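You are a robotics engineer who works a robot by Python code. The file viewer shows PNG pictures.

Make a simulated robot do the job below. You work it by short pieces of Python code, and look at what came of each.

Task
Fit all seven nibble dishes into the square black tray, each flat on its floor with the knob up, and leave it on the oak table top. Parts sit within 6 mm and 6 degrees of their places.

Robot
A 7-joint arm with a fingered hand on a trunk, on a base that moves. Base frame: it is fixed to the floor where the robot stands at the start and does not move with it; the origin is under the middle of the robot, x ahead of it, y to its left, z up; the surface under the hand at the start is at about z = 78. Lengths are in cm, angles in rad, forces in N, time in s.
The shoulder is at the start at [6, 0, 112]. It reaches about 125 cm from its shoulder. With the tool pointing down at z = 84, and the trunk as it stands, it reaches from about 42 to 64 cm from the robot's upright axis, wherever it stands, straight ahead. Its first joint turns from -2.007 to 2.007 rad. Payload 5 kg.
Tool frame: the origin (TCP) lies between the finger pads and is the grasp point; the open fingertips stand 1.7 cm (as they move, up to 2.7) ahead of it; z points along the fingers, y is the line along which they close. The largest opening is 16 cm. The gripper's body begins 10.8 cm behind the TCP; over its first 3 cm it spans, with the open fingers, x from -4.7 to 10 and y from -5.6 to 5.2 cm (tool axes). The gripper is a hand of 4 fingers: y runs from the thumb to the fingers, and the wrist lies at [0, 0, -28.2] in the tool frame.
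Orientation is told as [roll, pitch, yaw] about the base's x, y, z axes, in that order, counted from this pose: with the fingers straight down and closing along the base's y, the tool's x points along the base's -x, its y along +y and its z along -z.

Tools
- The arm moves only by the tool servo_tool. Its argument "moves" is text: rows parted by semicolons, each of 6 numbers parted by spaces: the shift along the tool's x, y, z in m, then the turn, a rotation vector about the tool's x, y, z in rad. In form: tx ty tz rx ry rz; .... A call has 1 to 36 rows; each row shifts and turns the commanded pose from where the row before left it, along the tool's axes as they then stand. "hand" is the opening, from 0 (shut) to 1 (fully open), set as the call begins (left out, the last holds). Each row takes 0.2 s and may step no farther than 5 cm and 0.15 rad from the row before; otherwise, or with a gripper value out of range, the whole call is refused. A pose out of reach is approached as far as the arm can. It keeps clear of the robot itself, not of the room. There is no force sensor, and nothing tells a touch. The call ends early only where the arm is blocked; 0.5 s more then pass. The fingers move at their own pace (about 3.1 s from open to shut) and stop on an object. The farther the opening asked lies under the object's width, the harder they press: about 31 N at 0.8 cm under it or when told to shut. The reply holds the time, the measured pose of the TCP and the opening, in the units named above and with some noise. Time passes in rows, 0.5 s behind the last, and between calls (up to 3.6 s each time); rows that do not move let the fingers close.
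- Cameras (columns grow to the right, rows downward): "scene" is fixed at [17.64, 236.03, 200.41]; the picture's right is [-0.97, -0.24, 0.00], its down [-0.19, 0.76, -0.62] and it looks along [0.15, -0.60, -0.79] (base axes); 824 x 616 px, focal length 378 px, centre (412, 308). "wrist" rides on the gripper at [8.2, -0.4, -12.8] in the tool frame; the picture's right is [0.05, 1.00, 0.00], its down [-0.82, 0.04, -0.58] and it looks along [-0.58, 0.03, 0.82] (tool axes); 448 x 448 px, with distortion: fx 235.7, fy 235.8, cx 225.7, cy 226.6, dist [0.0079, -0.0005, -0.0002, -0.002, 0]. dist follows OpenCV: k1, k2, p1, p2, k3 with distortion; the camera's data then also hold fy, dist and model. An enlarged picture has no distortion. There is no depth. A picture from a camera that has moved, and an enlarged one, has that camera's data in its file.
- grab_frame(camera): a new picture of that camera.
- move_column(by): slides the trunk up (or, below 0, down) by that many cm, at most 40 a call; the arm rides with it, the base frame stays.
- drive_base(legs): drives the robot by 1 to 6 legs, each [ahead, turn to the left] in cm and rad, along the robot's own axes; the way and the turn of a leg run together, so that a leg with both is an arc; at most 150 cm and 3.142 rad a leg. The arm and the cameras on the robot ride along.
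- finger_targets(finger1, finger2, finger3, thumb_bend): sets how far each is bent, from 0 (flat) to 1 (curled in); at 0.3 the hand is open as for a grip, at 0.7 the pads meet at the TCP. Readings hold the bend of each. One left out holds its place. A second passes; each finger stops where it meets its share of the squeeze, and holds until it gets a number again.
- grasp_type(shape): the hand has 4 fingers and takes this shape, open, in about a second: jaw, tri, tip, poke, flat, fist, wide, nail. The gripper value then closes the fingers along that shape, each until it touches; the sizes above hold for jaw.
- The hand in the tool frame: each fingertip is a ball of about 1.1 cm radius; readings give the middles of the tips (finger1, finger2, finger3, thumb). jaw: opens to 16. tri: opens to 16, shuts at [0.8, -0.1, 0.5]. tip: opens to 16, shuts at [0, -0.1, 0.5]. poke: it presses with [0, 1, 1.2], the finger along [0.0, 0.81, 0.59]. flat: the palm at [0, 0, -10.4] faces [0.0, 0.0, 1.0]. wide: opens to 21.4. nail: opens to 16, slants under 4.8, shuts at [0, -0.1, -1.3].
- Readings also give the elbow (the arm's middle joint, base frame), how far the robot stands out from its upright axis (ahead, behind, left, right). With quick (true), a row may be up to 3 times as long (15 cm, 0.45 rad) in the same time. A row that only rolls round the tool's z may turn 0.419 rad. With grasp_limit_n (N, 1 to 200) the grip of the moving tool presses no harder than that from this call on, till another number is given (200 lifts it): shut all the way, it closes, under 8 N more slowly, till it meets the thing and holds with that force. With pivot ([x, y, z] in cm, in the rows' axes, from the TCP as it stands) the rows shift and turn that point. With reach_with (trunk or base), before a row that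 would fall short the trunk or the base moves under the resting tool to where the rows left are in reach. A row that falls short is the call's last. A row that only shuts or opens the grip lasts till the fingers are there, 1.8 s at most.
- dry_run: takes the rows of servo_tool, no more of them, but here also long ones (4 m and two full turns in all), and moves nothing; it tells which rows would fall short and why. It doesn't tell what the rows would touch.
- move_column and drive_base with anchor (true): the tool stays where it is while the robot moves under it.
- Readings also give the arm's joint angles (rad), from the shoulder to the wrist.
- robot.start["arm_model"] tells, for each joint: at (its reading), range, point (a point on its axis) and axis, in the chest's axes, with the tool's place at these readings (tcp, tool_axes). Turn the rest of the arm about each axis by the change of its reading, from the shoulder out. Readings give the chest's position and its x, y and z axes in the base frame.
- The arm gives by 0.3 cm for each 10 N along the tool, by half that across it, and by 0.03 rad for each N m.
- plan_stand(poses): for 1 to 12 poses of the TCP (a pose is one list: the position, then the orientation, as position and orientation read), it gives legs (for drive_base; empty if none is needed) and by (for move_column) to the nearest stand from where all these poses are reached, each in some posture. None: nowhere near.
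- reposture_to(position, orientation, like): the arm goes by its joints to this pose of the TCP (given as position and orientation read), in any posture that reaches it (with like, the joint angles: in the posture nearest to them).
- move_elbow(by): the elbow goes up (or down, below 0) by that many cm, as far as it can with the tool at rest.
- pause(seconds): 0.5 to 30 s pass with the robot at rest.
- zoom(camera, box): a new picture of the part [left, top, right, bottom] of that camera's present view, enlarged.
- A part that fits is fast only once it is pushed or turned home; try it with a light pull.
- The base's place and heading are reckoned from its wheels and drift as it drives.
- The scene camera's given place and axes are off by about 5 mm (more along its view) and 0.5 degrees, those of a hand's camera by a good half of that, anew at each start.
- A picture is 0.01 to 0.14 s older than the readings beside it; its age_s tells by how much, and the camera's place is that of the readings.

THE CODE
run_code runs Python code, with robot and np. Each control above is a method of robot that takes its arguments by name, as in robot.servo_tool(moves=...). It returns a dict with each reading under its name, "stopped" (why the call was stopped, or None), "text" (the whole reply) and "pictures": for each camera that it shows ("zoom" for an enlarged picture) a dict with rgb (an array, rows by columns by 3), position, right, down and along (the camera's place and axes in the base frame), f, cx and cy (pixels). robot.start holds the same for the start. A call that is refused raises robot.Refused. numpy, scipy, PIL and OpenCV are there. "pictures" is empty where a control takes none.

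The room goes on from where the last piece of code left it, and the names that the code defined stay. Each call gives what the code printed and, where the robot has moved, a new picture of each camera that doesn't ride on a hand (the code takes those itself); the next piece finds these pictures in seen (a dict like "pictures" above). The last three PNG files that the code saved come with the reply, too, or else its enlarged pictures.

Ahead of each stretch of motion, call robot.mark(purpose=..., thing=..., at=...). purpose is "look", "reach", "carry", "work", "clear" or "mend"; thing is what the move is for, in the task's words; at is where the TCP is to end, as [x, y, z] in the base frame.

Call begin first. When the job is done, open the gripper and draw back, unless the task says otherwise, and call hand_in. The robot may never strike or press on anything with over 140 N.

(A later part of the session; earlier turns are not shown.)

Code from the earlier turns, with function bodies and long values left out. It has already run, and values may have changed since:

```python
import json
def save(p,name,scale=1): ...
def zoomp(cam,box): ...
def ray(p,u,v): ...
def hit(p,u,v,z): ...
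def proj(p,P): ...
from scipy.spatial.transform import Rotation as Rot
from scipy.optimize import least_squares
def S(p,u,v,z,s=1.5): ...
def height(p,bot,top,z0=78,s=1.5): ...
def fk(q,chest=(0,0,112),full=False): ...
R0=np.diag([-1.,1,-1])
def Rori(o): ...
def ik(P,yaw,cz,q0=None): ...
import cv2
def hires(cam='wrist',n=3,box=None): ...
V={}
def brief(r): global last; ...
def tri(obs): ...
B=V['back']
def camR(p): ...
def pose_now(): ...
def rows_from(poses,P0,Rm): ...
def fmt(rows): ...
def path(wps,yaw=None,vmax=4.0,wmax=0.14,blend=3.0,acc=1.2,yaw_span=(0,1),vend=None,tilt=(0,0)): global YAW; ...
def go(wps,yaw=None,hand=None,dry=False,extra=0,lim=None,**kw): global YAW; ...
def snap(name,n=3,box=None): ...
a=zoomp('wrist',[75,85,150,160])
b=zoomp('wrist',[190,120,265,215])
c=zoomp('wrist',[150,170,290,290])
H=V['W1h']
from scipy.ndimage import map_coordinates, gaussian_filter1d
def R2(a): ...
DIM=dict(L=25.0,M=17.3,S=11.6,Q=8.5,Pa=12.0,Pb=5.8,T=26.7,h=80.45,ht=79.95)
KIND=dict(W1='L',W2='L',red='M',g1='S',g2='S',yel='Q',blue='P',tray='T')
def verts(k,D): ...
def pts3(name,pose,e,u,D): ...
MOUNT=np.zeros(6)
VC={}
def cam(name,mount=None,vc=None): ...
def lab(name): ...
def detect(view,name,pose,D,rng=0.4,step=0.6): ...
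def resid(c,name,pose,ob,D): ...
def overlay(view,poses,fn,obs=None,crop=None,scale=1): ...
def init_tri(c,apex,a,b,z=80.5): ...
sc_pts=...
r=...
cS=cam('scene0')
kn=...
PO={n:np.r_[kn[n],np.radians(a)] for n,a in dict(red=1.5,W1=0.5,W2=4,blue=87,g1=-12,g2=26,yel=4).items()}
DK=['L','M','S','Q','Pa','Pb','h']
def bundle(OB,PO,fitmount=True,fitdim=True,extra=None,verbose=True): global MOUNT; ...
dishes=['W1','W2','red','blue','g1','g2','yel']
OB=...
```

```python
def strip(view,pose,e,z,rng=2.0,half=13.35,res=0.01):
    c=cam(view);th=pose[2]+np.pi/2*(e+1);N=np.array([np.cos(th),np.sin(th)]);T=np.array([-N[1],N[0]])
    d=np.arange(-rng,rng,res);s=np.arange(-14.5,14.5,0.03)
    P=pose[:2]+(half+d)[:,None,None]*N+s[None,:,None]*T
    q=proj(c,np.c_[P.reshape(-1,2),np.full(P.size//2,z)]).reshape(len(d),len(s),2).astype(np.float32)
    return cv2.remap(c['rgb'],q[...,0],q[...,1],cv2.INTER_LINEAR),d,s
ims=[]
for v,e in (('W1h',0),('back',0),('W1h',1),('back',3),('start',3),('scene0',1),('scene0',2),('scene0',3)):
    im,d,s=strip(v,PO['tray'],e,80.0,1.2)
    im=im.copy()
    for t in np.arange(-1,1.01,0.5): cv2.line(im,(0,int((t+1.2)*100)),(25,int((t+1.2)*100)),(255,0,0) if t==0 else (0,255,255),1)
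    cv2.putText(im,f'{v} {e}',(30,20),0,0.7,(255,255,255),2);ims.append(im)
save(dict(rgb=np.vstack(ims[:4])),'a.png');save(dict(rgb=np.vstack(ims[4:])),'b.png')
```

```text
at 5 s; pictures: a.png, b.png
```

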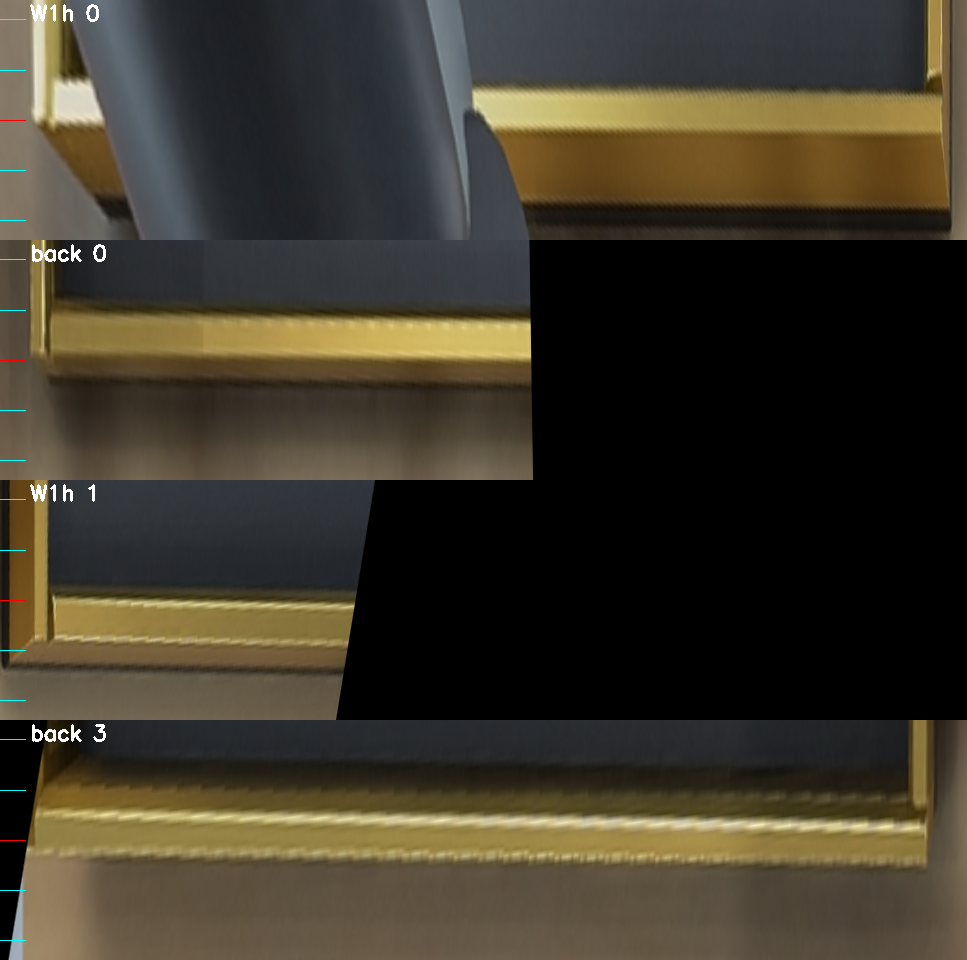

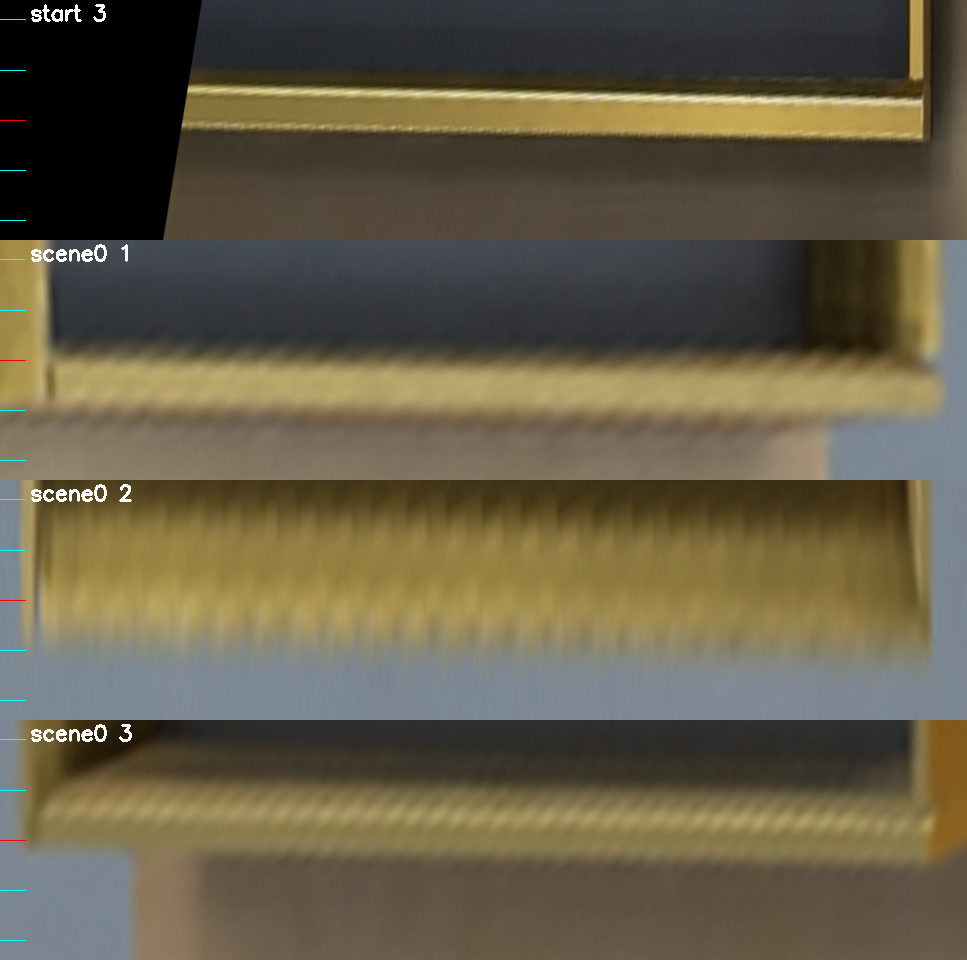

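```python
def circ(C,r,n=60): t=np.linspace(0,2*np.pi,n);return np.array(C)+r*np.c_[np.cos(t),np.sin(t),0*t]
def ball(c,C,r,n=80):
    d=C-c['position'];D=np.linalg.norm(d);d/=D;u=np.cross(d,[0,1,0.1]);u/=np.linalg.norm(u);w=np.cross(d,u);t=np.linspace(0,2*np.pi,n)
    return C-d*r*r/D+r*np.sqrt(1-r*r/D/D)*(np.outer(np.cos(t),u)+np.outer(np.sin(t),w))
def drawv(view,curves,fn,crop=None,scale=1):
    c=cam(view);im=c['rgb']
    l,t=0,0
    if crop: l,t=crop[:2];im=im[crop[1]:crop[3],crop[0]:crop[2]]
    im=cv2.resize(im,None,fx=scale,fy=scale,interpolation=cv2.INTER_CUBIC)
    for Q in curves: cv2.polylines(im,[(((proj(c,Q)-[l,t]+.5)*scale-.5)*16).astype(np.int32)],False,(0,255,255),1,cv2.LINE_AA,4)
    save(dict(rgb=im),fn)
def tipsW(view):
    p=V[view];return p['tcp']+(Rori(p['ori'])@p['tips'].T).T
c=cam('W1h');T=tipsW('W1h')
drawv('W1h',[ball(c,T[1],1.1),ball(c,T[3],1.3)]+[circ([*PO[n][:2],z],0.8) for n in ('W1','red') for z in (83.1,81.7)]+[circ([*PO['W1'][:2],78.35],0.4)],'a.png',(420,370,860,760),3)
c=cam('back');T=tipsW('back')
drawv('back',[ball(c,T[1],1.1),ball(c,T[3],1.3),ball(c,T[0],1.1)],'b.png',(100,450,1295,750),1.5)
drawv('scene0',[circ([*PO[n][:2],z],0.8) for n in dishes for z in (83.1,81.7)]+[np.vstack([q,q[:1]]) for q in [np.c_[(verts('L',dict(L=25.3))@R2(PO[n][2]).T+PO[n][:2]),np.full(3,78.0)] for n in ('W1','W2')]],'c.png',(600,420,1130,1040),2)
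```

```text
at 5 s; pictures: a.png, b.png, c.png
```

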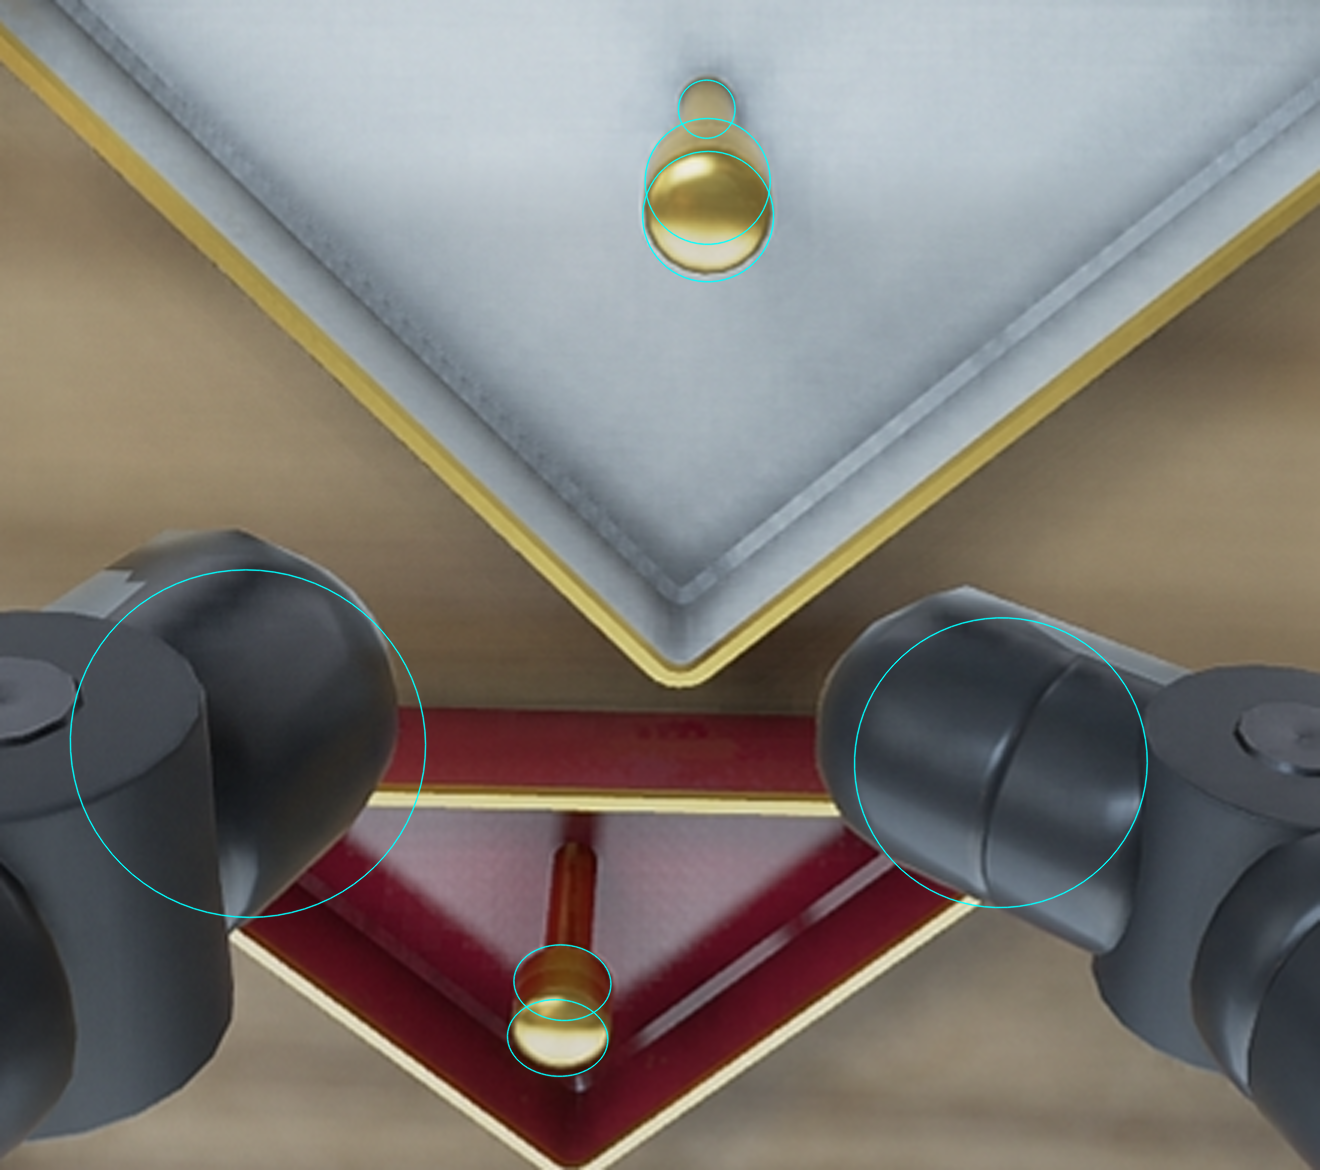

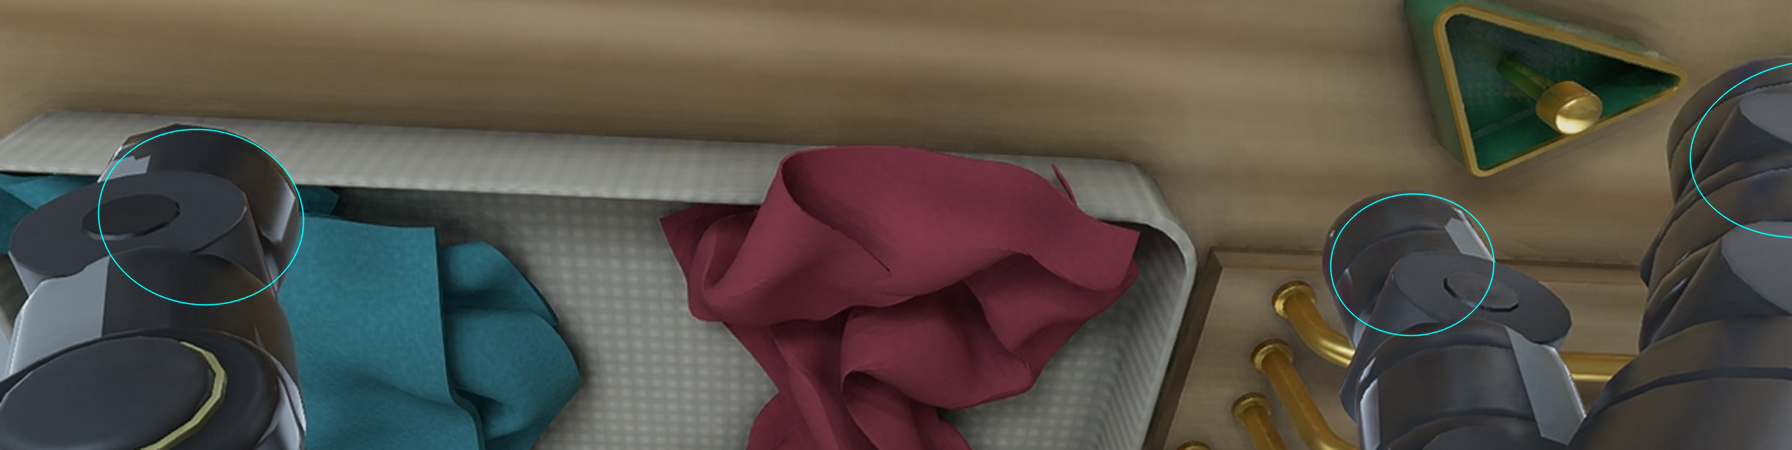

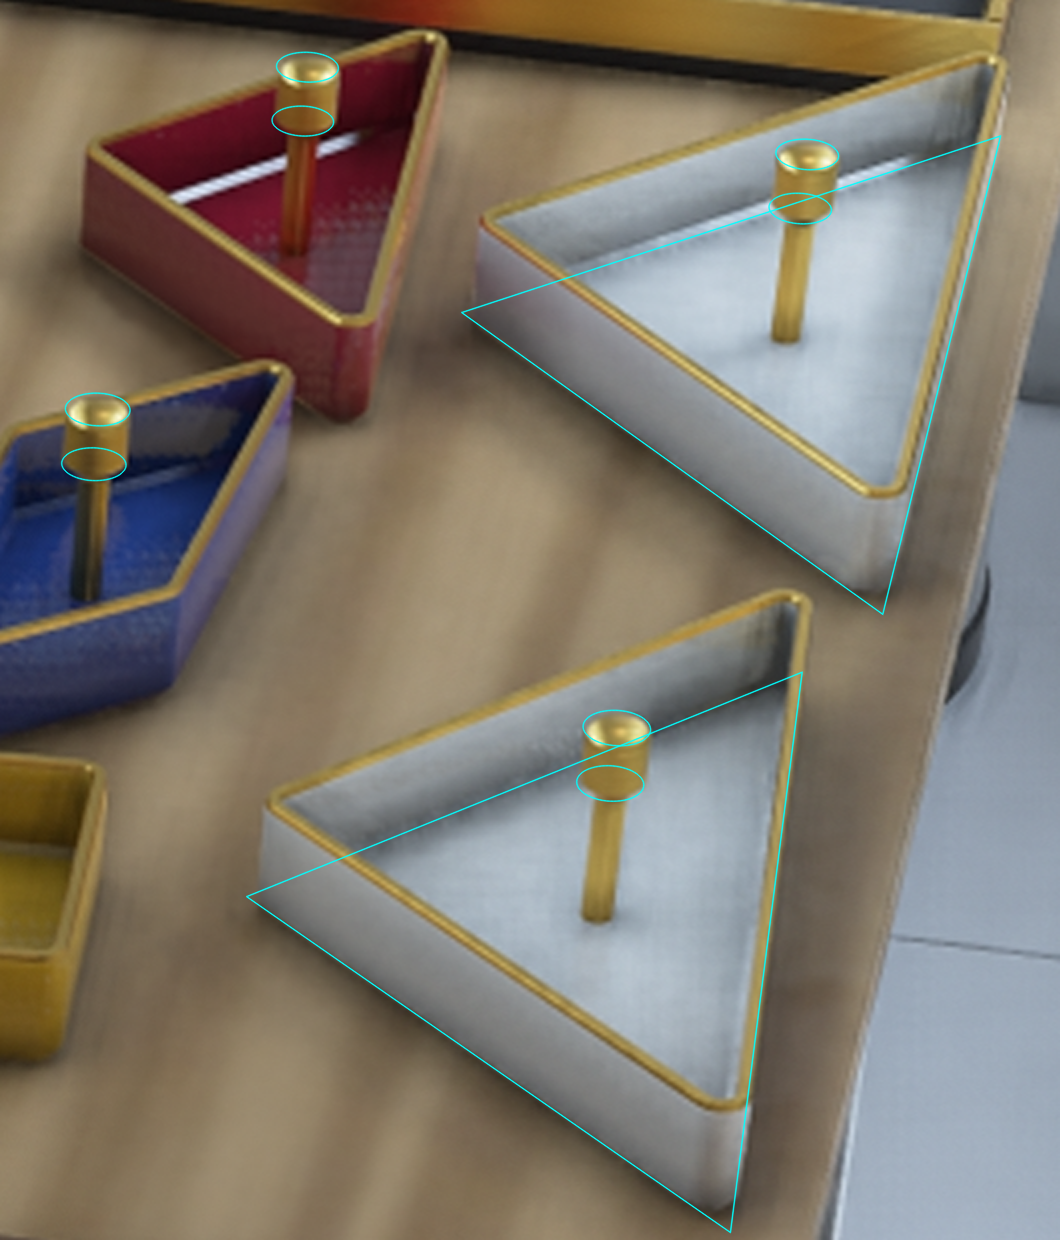

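```python
robot.mark(purpose='reach',thing='large white nibble dish',at=[34.0,-4.3,82.85])
r=go([[34.0,-4.25,90],[34.0,-4.25,82.85]],yaw=0,hand=0.33,vmax=2.5,vend=0.5,blend=2)
print(r['bend'])
p=snap('W1g');c=cam('W1g');T=tipsW('W1g')
ob=detect('W1g','W1',PO['W1'],DIM,0.4);print(len(ob),np.median(np.abs(resid(c,'W1',PO['W1'],ob,DIM))))
drawv('W1g',[ball(c,T[1],1.1),ball(c,T[3],1.3)]+[circ([*PO['W1'][:2],z],0.8) for z in (83.0,81.8)],'a.png',(400,450,900,760),2.5)
overlay('W1g',{'W1':PO['W1']},'b.png',[ob])
```

```text
{'stopped': None, 'time_s': 7.2, 'position': [33.85, -4.15, 82.73], 'orientation': [0.0, 0.0, 0.0], 'width': 5.28, 'fingertips': [[3.0, 12.5, -1.47], [-0.02, 3.72, 0.63], [-3.0, 12.51, -1.54], [-0.03, -3.82, 0.43]], 'joint angles': [0.162, 0.438, 0.063, 2.513, -0.138, 0.194, -1.543], 'robot x, y, heading': [-10.14, 0.01, 0.001], 'chest position': [-9.78, -0.15, 111.93]}
[0.02, 0.57, 0.02, 0.57]
71 0.02553892717988155
at 7 s; pictures: scene, a.png, b.png
```

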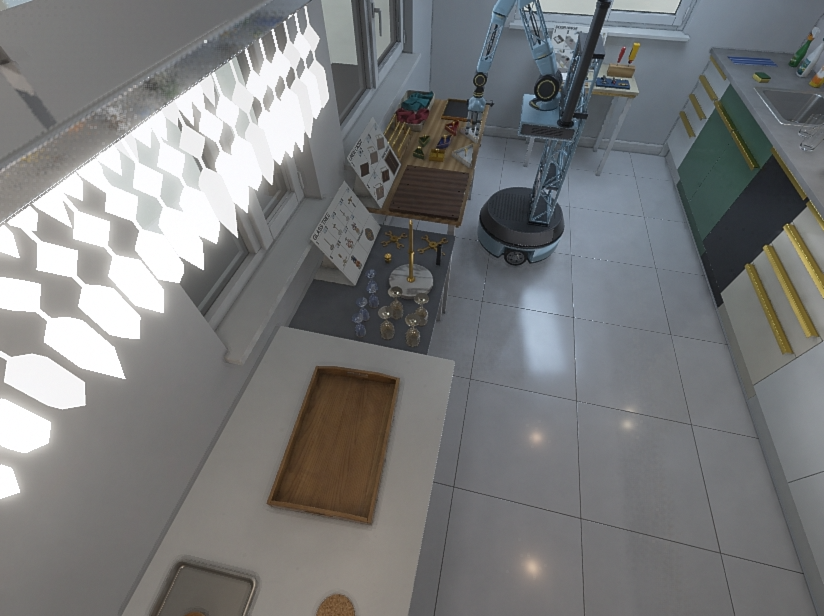

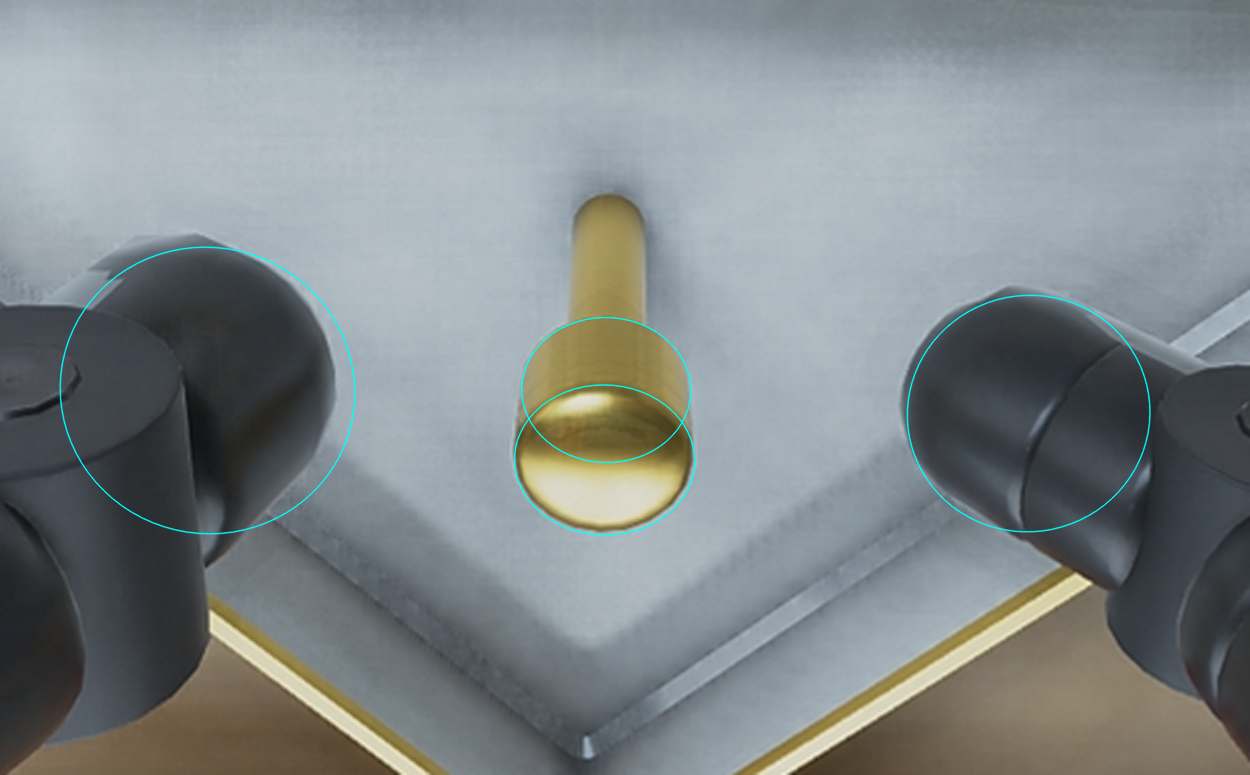

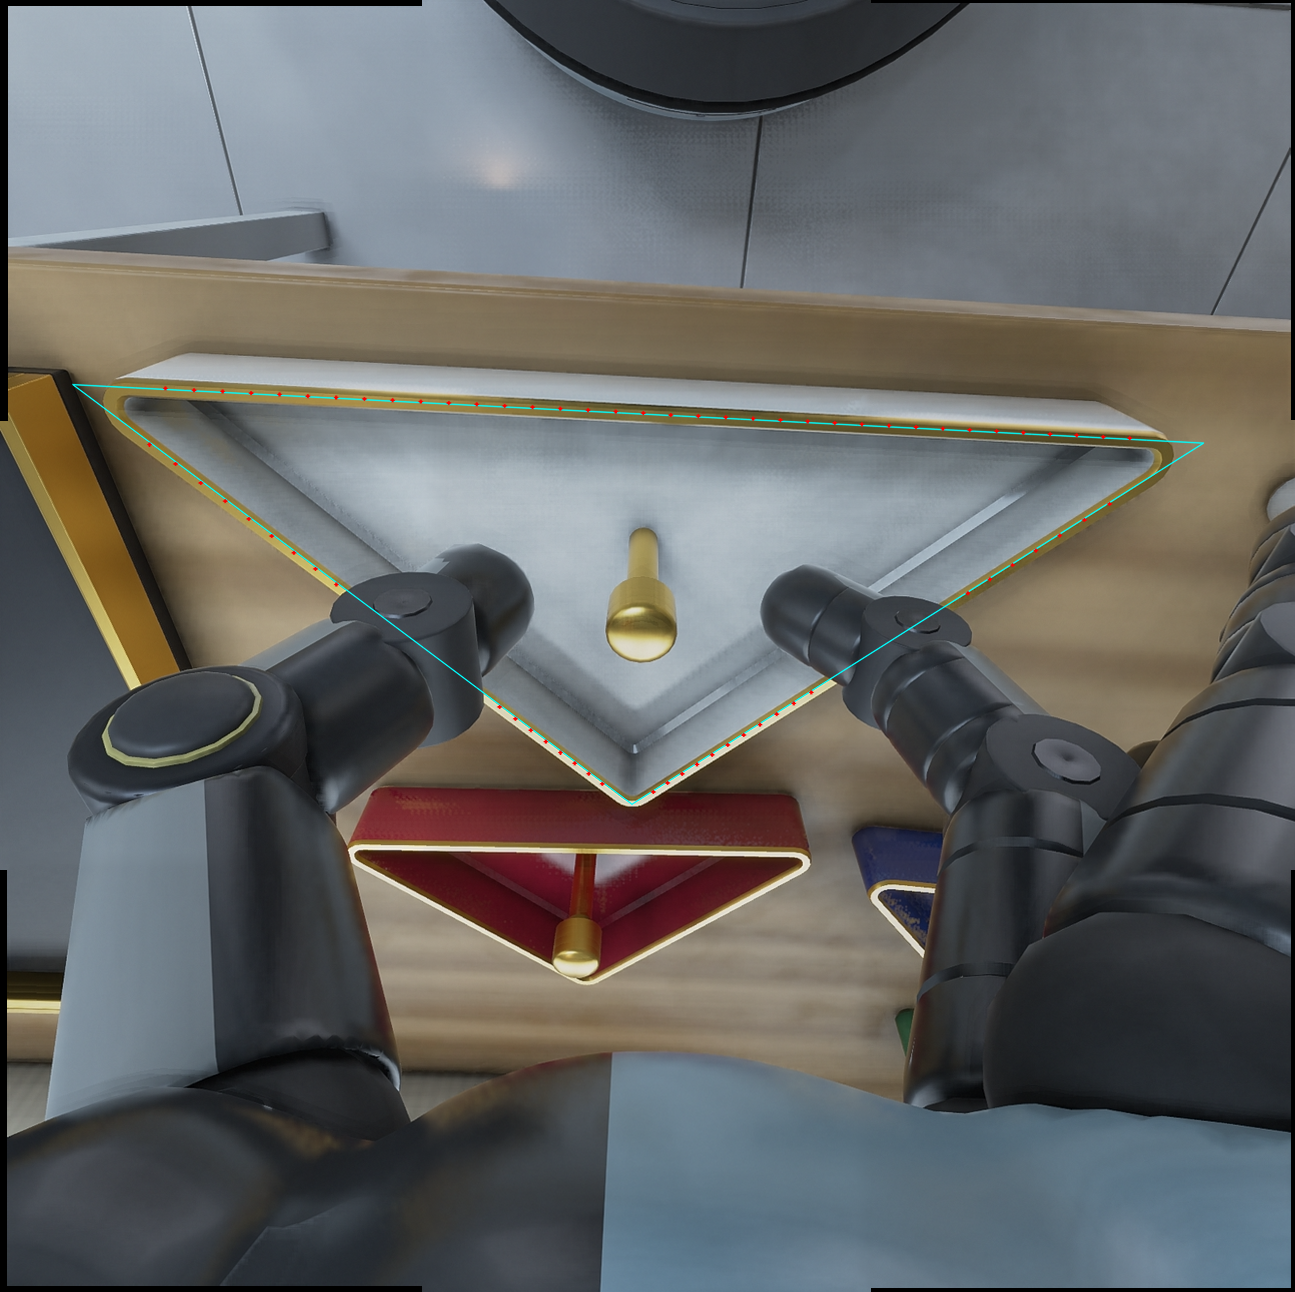

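```python
TP=V['W1g']['tcp']+Rori(V['W1g']['ori'])@np.array([0,0,0.5])
uvT=proj(cam('W1g'),TP)[0]+np.array([-6,-8])/2.5
def extra(m,D,P,C): return (proj(cam('W1g',m,np.zeros(6)),TP)[0]-uvT)/1.5
OB=[o for o in OB if o[1]!='yel']
for n in ('W1','red','blue'):
    ob=detect('W1g',n,PO[n],DIM,0.2)
    if len(ob)>=4:OB.append(('W1g',n,ob))
bundle(OB,PO,extra=extra)
for k in dishes:print(k,PO[k][:2],np.degrees(PO[k][2]))
for k in VC:print(k,VC[k][:3],VC[k][3:]*1000)
import re
def cmdpose():
    es=[]
    for k in range(10):
        d=(k-4.5)*0.01
        t=robot.dry_run(moves='%.6f %.6f %.6f 0 0 0'%(d/100,d/100,d/100))['text']
        a=np.array(json.loads(t.split('(base frame): ')[1].split('\n')[0]));es.append(a)
    return np.mean(es,0)
Tc=cmdpose();print(Tc-tipsW('W1g'))
```

```text
mount [ 0.033  0.02  -0.045] [ 2.113 -3.787 -0.891] sd [0.044 0.043 0.239] [1.331 1.78  1.32 ]
{'L': 24.659, 'M': 17.069, 'S': 11.79, 'Q': 8.578, 'Pa': 12.275, 'Pb': 5.969, 'T': 26.7, 'h': 80.534, 'ht': 79.95} sd [  0.039   0.032   0.039 100.      0.053   0.02    0.209]
scene0/W1:86,0.006 scene0/W2:86,0.008 scene0/red:55,0.015 scene0/blue:56,0.009 scene0/g1:32,0.017 scene0/g2:20,0.011 start/g1:22,0.004 back/red:55,0.002 back/blue:39,0.003 back/g1:33,0.004 W1h/W1:86,0.004 W1h/W2:29,0.003 W1h/red:28,0.019 W1h/blue:8,0.028 W1h/g1:5,0.027 W1g/W1:71,0.008 W1g/red:48,0.005
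W1 [34.077 -4.339] -0.04558351196451286
W2 [34.907 24.466] 3.603015417587306
red [47.308 -5.983] 1.4362199729992031
blue [49.564 12.498] 84.43214136673862
g1 [62.149 14.327] -11.801573341635587
g2 [62.196 29.063] 26.390049665381024
yel [50.837 28.767] 3.576894028696564
scene [ 0.436  0.409 -0.065] [ 1.845 -0.399 -9.039]
W1h [-0.009 -0.03   0.015] [-0.387  0.149  0.321]
back [-0.015  0.027  0.007] [ 0.445  0.156 -0.255]
start [ 0.095 -0.169 -0.009] [-0.143 -0.036 -0.177]
W1g [ 0.021  0.004 -0.019] [-0.046 -0.257 -0.082]
[[ 0.1  -0.04 -0.03]
 [ 0.08 -0.07 -0.03]
 [ 0.1  -0.07 -0.1 ]
 [ 0.07 -0.14 -0.03]]
at 7 s; pictures: scene
```

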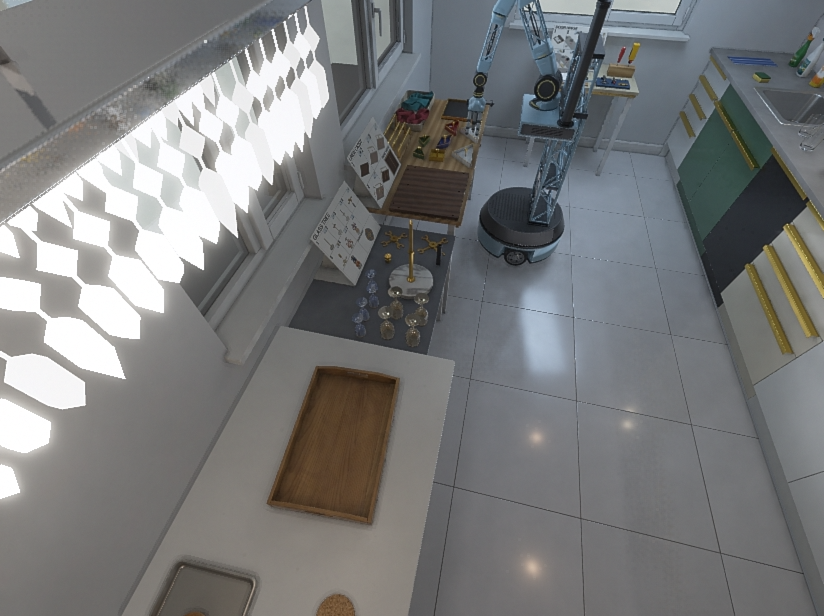

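```python
CMD=[np.array([33.94,-4.24,82.66]),Rori([0,0.001,0])]
def send(rows,hand=None,lim=None):
    a=dict(moves=fmt(rows))
    if hand is not None:a['hand']=hand
    if lim is not None:a['grasp_limit_n']=lim
    r=robot.servo_tool(**a)
    for w in rows:
        CMD[0]=CMD[0]+CMD[1]@w[:3]*100;CMD[1]=CMD[1]@Rot.from_rotvec(w[3:]).as_matrix()
    brief(r);print('cmd',CMD[0],ori_of(CMD[1]),'err',np.array(r['position'])-CMD[0]);return r
def ori_of(R): return Rot.from_matrix(R@R0.T).as_euler('xyz')
def nudge_rows(d,dyaw=0,n=1,drot=None):
    P,R=CMD;rv=np.array([0,0,dyaw]) if drot is None else np.array(drot)
    return rows_from([(P+np.array(d)*(i+1)/n,Rot.from_rotvec(rv*(i+1)/n).as_matrix()@R) for i in range(n)],P,R)
Z=np.zeros(6)
r=send(nudge_rows([0.2,-0.16,0.13])+[Z]*5,hand=0,lim=15)
print(r['bend'])
p=snap('W1c');c=cam('W1c');T=tipsW('W1c')
def fitpose(view,name,pose,rngs=(0.5,0.2),free=6,verbose=True):
    c=cam(view);x=np.r_[pose,np.zeros(6-len(pose))].astype(float)
    for rng in rngs:
        ob=detect(view,name,x,DIM,rng)
        if len(ob)<6: print(name,'few',len(ob));return x,ob
        x0=x.copy()
        def f(y):
            q=np.r_[y,x0[free:]];r=resid(c,name,q,ob,DIM)/0.015
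            return np.r_[np.sign(r)*np.sqrt(np.log1p(r*r)),(y-x0[:free])/np.array([2,2,.3,2,.1,.1])[:free]]
        y=least_squares(lambda y:np.r_[resid(c,name,np.r_[y,x0[free:]],ob,DIM)/0.05,(y-x0[:free])/np.array([2,2,.3,2,.1,.1])[:free]],x[:free],loss='soft_l1').x
        r=least_squares(f,y);x[:free]=r.x
    if verbose:
        sd=np.sqrt(np.diag(np.linalg.pinv(r.jac.T@r.jac)))
        print(view,name,'xy',x[:2],'deg %.2f dz %.3f tilt'%(np.degrees(x[2]),x[3]),np.degrees(x[4:]),'n',np.bincount(ob[:,0].astype(int)),'med %.3f'%np.median(np.abs(resid(c,name,x,ob,DIM))),'sd',sd)
    return x,ob
x,ob=fitpose('W1c','W1',PO['W1'])
drawv('W1c',[ball(c,T[1],1.1),ball(c,T[3],1.2)]+[circ([*x[:2],z],0.8) for z in (83.0,81.8)],'a.png',(400,450,900,760),2.5)
```

```text
{'stopped': None, 'time_s': 8.9, 'position': [34.23, -4.22, 82.97], 'orientation': [0.0, 0.0, 0.0], 'width': 1.52, 'fingertips': [[3.0, 12.5, -1.47], [0.03, 1.67, 0.7], [-3.0, 12.51, -1.54], [-0.02, -2.24, 0.44]], 'joint angles': [0.168, 0.438, 0.065, 2.506, -0.138, 0.199, -1.545], 'robot x, y, heading': [-10.14, 0.01, 0.001], 'chest position': [-9.77, -0.14, 111.93]}
cmd [34.14 -4.4  82.79] [0.    0.001 0.   ] err [0.09 0.18 0.18]
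[0.02, 0.67, 0.02, 0.65]
W1c W1 xy [34.137 -4.244] deg 0.01 dz 0.017 tilt [ 0.073 -0.032] n [19 36 16] med 0.001 sd [0.005 0.016 0.001 0.008 0.001 0.003]
at 9 s; pictures: scene, a.png
```

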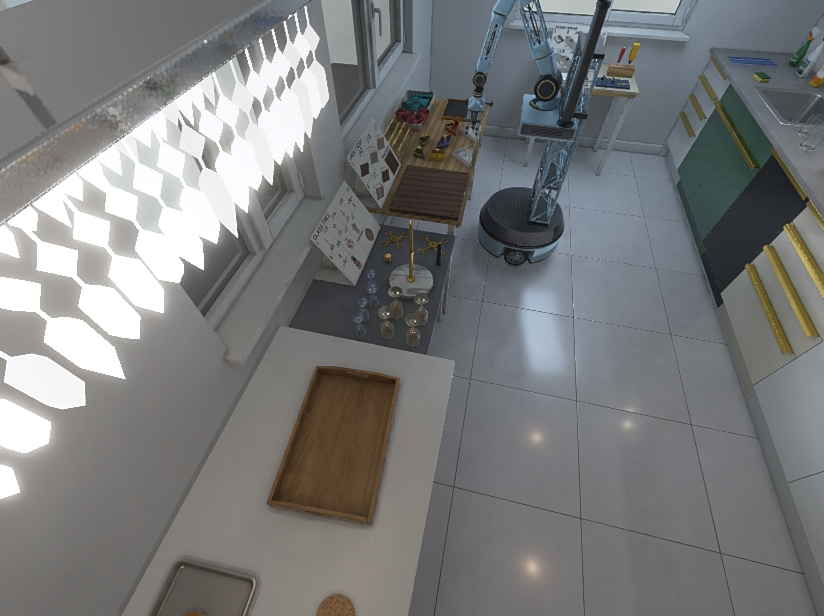

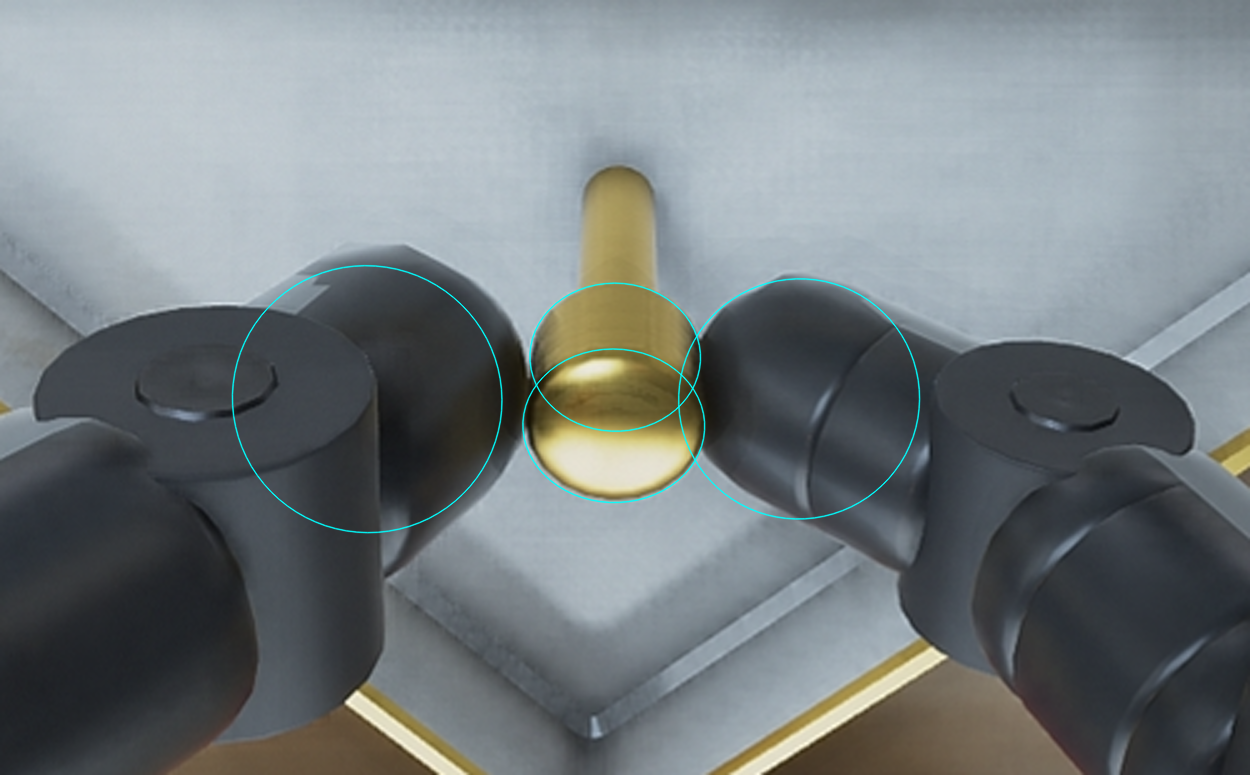

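```python
import inspect
def detect(view,name,pose,D,rng=0.4,step=0.6):
    c=cam(view);Lb=lab(view);k=KIND[name];v=verts(k,D);n=len(v);out=[]
    bw,bt,w0,w1=(0.42,0.0,0.85,1.15) if k=='T' else (0.29,0.13,0.75,1.3)
    for e in range(n):
        ln=np.linalg.norm(v[(e+1)%n]-v[e])
        def mar(i):
            a=v[(i-1)%n]-v[i];b=v[(i+1)%n]-v[i];ang=np.arccos(a@b/np.linalg.norm(a)/np.linalg.norm(b));return 0.55/np.tan(ang/2)+0.35
        for s in np.arange(mar(e),ln-mar((e+1)%n),step):
            u=np.array([s-0.25,s,s+0.25])/ln;P=pts3(name,pose,np.full(3,e),u,D)
            if (P[1]-c['position'])@c['along']<3: continue
            q=proj(c,P);t=q[2]-q[0];tl=np.linalg.norm(t);t/=tl;nn=np.array([t[1],-t[0]])
            T=(P[2]-P[0]);T/=np.linalg.norm(T);N=np.array([T[1],-T[0],0])
            pw=abs((proj(c,P[1]+N*0.1)[0]-q[1])@nn)*10;ph=abs((proj(c,P[1]+[0,0,0.1])[0]-q[1])@nn)*10
            wpx=bw*pw+bt*ph;Rr=rng*np.hypot(pw,ph)
            d=np.arange(-Rr-wpx-2,Rr+wpx+2,0.25);al=np.linspace(-tl/2,tl/2,9)
            X=q[1][None,None]+d[:,None,None]*nn+al[None,:,None]*t
            if X[...,0].min()<8 or X[...,1].min()<8 or X[...,0].max()>Lb.shape[1]-9 or X[...,1].max()>Lb.shape[0]-9: continue
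            pr=np.stack([map_coordinates(Lb[...,j],[X[...,1],X[...,0]],order=1).mean(1) for j in range(3)],1)
            G=np.linalg.norm(gaussian_filter1d(pr*[0.7,1,1],2,axis=0,order=1),axis=1)*4
            cs=np.vstack([np.zeros(3),np.cumsum(pr,0)]);best=(0,)
            for wk in range(max(2,int(wpx*w0*4)),int(wpx*w1*4)+2):
                i=np.arange(len(d)-wk);m=(cs[i+wk]-cs[i])/wk;mid=(d[i]+d[i+wk])/2
                gold=np.clip((m[:,2]-14)/25,0,1)*np.clip((26-np.abs(m[:,1]-2))/10,0,1)*np.clip((m[:,0]-25)/(50 if k=='T' else 30),0,1)
                sc=np.sqrt(G[i]*G[i+wk])*gold*(np.abs(mid)<=Rr)
                j=sc.argmax()
                if sc[j]>best[0]:best=(sc[j],mid[j],wk/4)
            if best[0]>1.2: out.append([e,u[1],*(q[1]+best[1]*nn),*nn,np.hypot(pw,ph),best[0],best[2]/wpx])
    return np.array(out).reshape(-1,9)
DIM['T']=26.9;DIM['ht']=79.95;PO['tray']=np.array([44.04,-32.25,0.0095])
DK=['L','M','S','T','ht','Pb','h'];DIM['Q']=8.64;DIM['Pa']=12.22
OB=[o for o in OB if o[1]!='tray']
for v in ('start','back','W1h','W1g','scene0'):
    ob=detect(v,'tray',PO['tray'],DIM,0.2)
    if v=='scene0': ob=ob[ob[:,0]%2==1]
    print(v,np.bincount(ob[:,0].astype(int)),[np.round(np.median(resid(cam(v),'tray',PO['tray'],ob[ob[:,0]==e],DIM)),3) for e in np.unique(ob[:,0])],np.median(ob[:,8]))
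    if len(ob)>=4:OB.append((v,'tray',ob))
bundle(OB,PO,extra=extra);print(PO['tray'])
overlay('back',{'tray':PO['tray']},'a.png',[o for v,k,o in OB if v=='back' and k=='tray'],(0,0,600,450),2)
overlay('W1h',{'tray':PO['tray']},'b.png',[o for v,k,o in OB if v=='W1h' and k=='tray'],(0,250,450,850),2)
overlay('scene0',{'tray':PO['tray']},'c.png',[o for v,k,o in OB if v=='scene0' and k=='tray'],(570,140,1200,480),2)
from scipy.optimize import linprog
names=['A','B','M','s1','Q','s2','P']
cen=dict(A=(2,2/3),B=(2/3,2),M=(10/3,10/3),s1=(2,8/3),Q=(3,2),s2=(11/3,1),P=(1.5,3.5))
angs=dict(A=90,B=0,M=45,s1=-90,Q=45,s2=180,P=0)
q=2**-.5
CON=[('A','B',(-q,q)),('A','Q',(q,q)),('A','s2',(q,q)),('B','s1',(q,q)),('B','P',(q,q)),('s1','Q',(q,-q)),('Q','s2',(q,-q)),('Q','M',(q,q)),('s1','P',(0,1)),('P','M',(q,q))]
WAL=[('A',(0,-1)),('B',(-1,0)),('P',(0,1)),('M',(0,1)),('M',(1,0)),('s2',(1,0))]
def layout(T0=25.63,Ti=26.13,ins=0.06,wr=0.7):
    A=[];b=[]
    for i,j,n in CON:
        r=np.zeros(15);r[2*names.index(i):][:2]=n;r[2*names.index(j):][:2]-=n;r[14]=1;A.append(r);b.append(2*ins)
    for i,n in WAL:
        r=np.zeros(15);r[2*names.index(i):][:2]=n;r[14]=wr;A.append(r);b.append(ins+(Ti-T0)/2)
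    A=np.array(A);b=np.array(b)
    from scipy.optimize import minimize
    w=np.r_[np.ones(len(CON)),np.full(len(WAL),wr)]
    r=minimize(lambda x:np.log(np.exp(-(b-A[:,:14]@x)/w/0.04).sum())+0.8*x@x,np.zeros(14))
    print('gaps',dict(zip([c[0]+'-'+c[1] for c in CON]+[c[0]+'|' for c in WAL],np.round(b-A[:,:14]@r.x,2))),np.round(b-A[:,:14]@r.x,2)[-6:]);print(r.x.reshape(7,2))
    return {n:np.r_[(np.array(cen[n])-2)*T0/4+r.x[2*i:2*i+2],np.radians(angs[n])] for i,n in enumerate(names)}
LAY=layout()
def slot(n,tr=None):
    tr=PO['tray'] if tr is None else tr;th=tr[2]-np.pi/2
    return np.r_[tr[:2]+R2(th)@LAY[n][:2],LAY[n][2]+th]
for n in names:print(n,slot(n)[:2],np.degrees(slot(n)[2]))
```

```text
start [ 5  0  0 35] [np.float64(-0.199), np.float64(-0.051)] 0.98033319499254
back [23  0  0 42] [np.float64(-0.187), np.float64(0.007)] 1.010023719763268
W1h [21 14  0  8] [np.float64(-0.057), np.float64(-0.052), np.float64(-0.028)] 0.9380085892368069
W1g [10  0  0  3] [np.float64(-0.083), np.float64(0.15)] 0.9736923980335312
scene0 [ 0 42  0 38] [np.float64(0.048), np.float64(-0.051)] 1.061099348154101
mount [ 0.022  0.02  -0.024] [ 2.175 -3.114 -0.068] sd [0.041 0.043 0.238] [1.233 1.539 1.229]
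{'L': 24.666, 'M': 17.068, 'S': 11.8, 'Q': 8.64, 'Pa': 12.22, 'Pb': 5.977, 'T': 26.895, 'h': 80.517, 'ht': 80.039} sd [0.036 0.031 0.038 0.034 0.212 0.019 0.208]
scene0/W1:86,0.006 scene0/W2:86,0.005 scene0/red:55,0.012 scene0/blue:56,0.007 scene0/g1:32,0.022 scene0/g2:20,0.011 start/g1:22,0.003 back/red:55,0.004 back/blue:39,0.003 back/g1:33,0.004 W1h/W1:86,0.003 W1h/W2:29,0.004 W1h/red:28,0.016 W1h/blue:8,0.041 W1h/g1:5,0.024 W1g/W1:71,0.007 W1g/red:48,0.006 start/tray:40,0.003 back/tray:65,0.003 W1h/tray:43,0.004 W1g/tray:13,0.001 scene0/tray:80,0.008
[ 44.006 -32.315  -0.   ]
gaps {'A-B': np.float64(0.24), 'A-Q': np.float64(0.27), 'A-s2': np.float64(0.25), 'B-s1': np.float64(0.25), 'B-P': np.float64(0.28), 's1-Q': np.float64(0.24), 'Q-s2': np.float64(0.25), 'Q-M': np.float64(0.27), 's1-P': np.float64(0.23), 'P-M': np.float64(0.27), 'A|': np.float64(0.17), 'B|': np.float64(0.17), 'P|': np.float64(0.18), 'M|': np.float64(0.19), 's2|': np.float64(0.18)} [0.17 0.17 0.18 0.19 0.19 0.18]
[[-0.054 -0.144]
 [-0.144 -0.07 ]
 [ 0.116  0.116]
 [-0.057  0.022]
 [ 0.056 -0.04 ]
 [ 0.132 -0.141]
 [-0.116  0.133]]
A [ 35.319 -32.259] -0.012724302883784124
B [ 43.938 -23.627] -90.01272430288378
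M [ 52.663 -40.975] -45.01272430288378
s1 [ 48.299 -32.258] -180.01272430288378
Q [ 43.965 -38.778] -45.01272430288378
s2 [ 37.455 -43.125] 89.98727569711622
P [ 53.751 -28.997] -90.01272430288378
at 9 s; pictures: a.png, b.png, c.png
```

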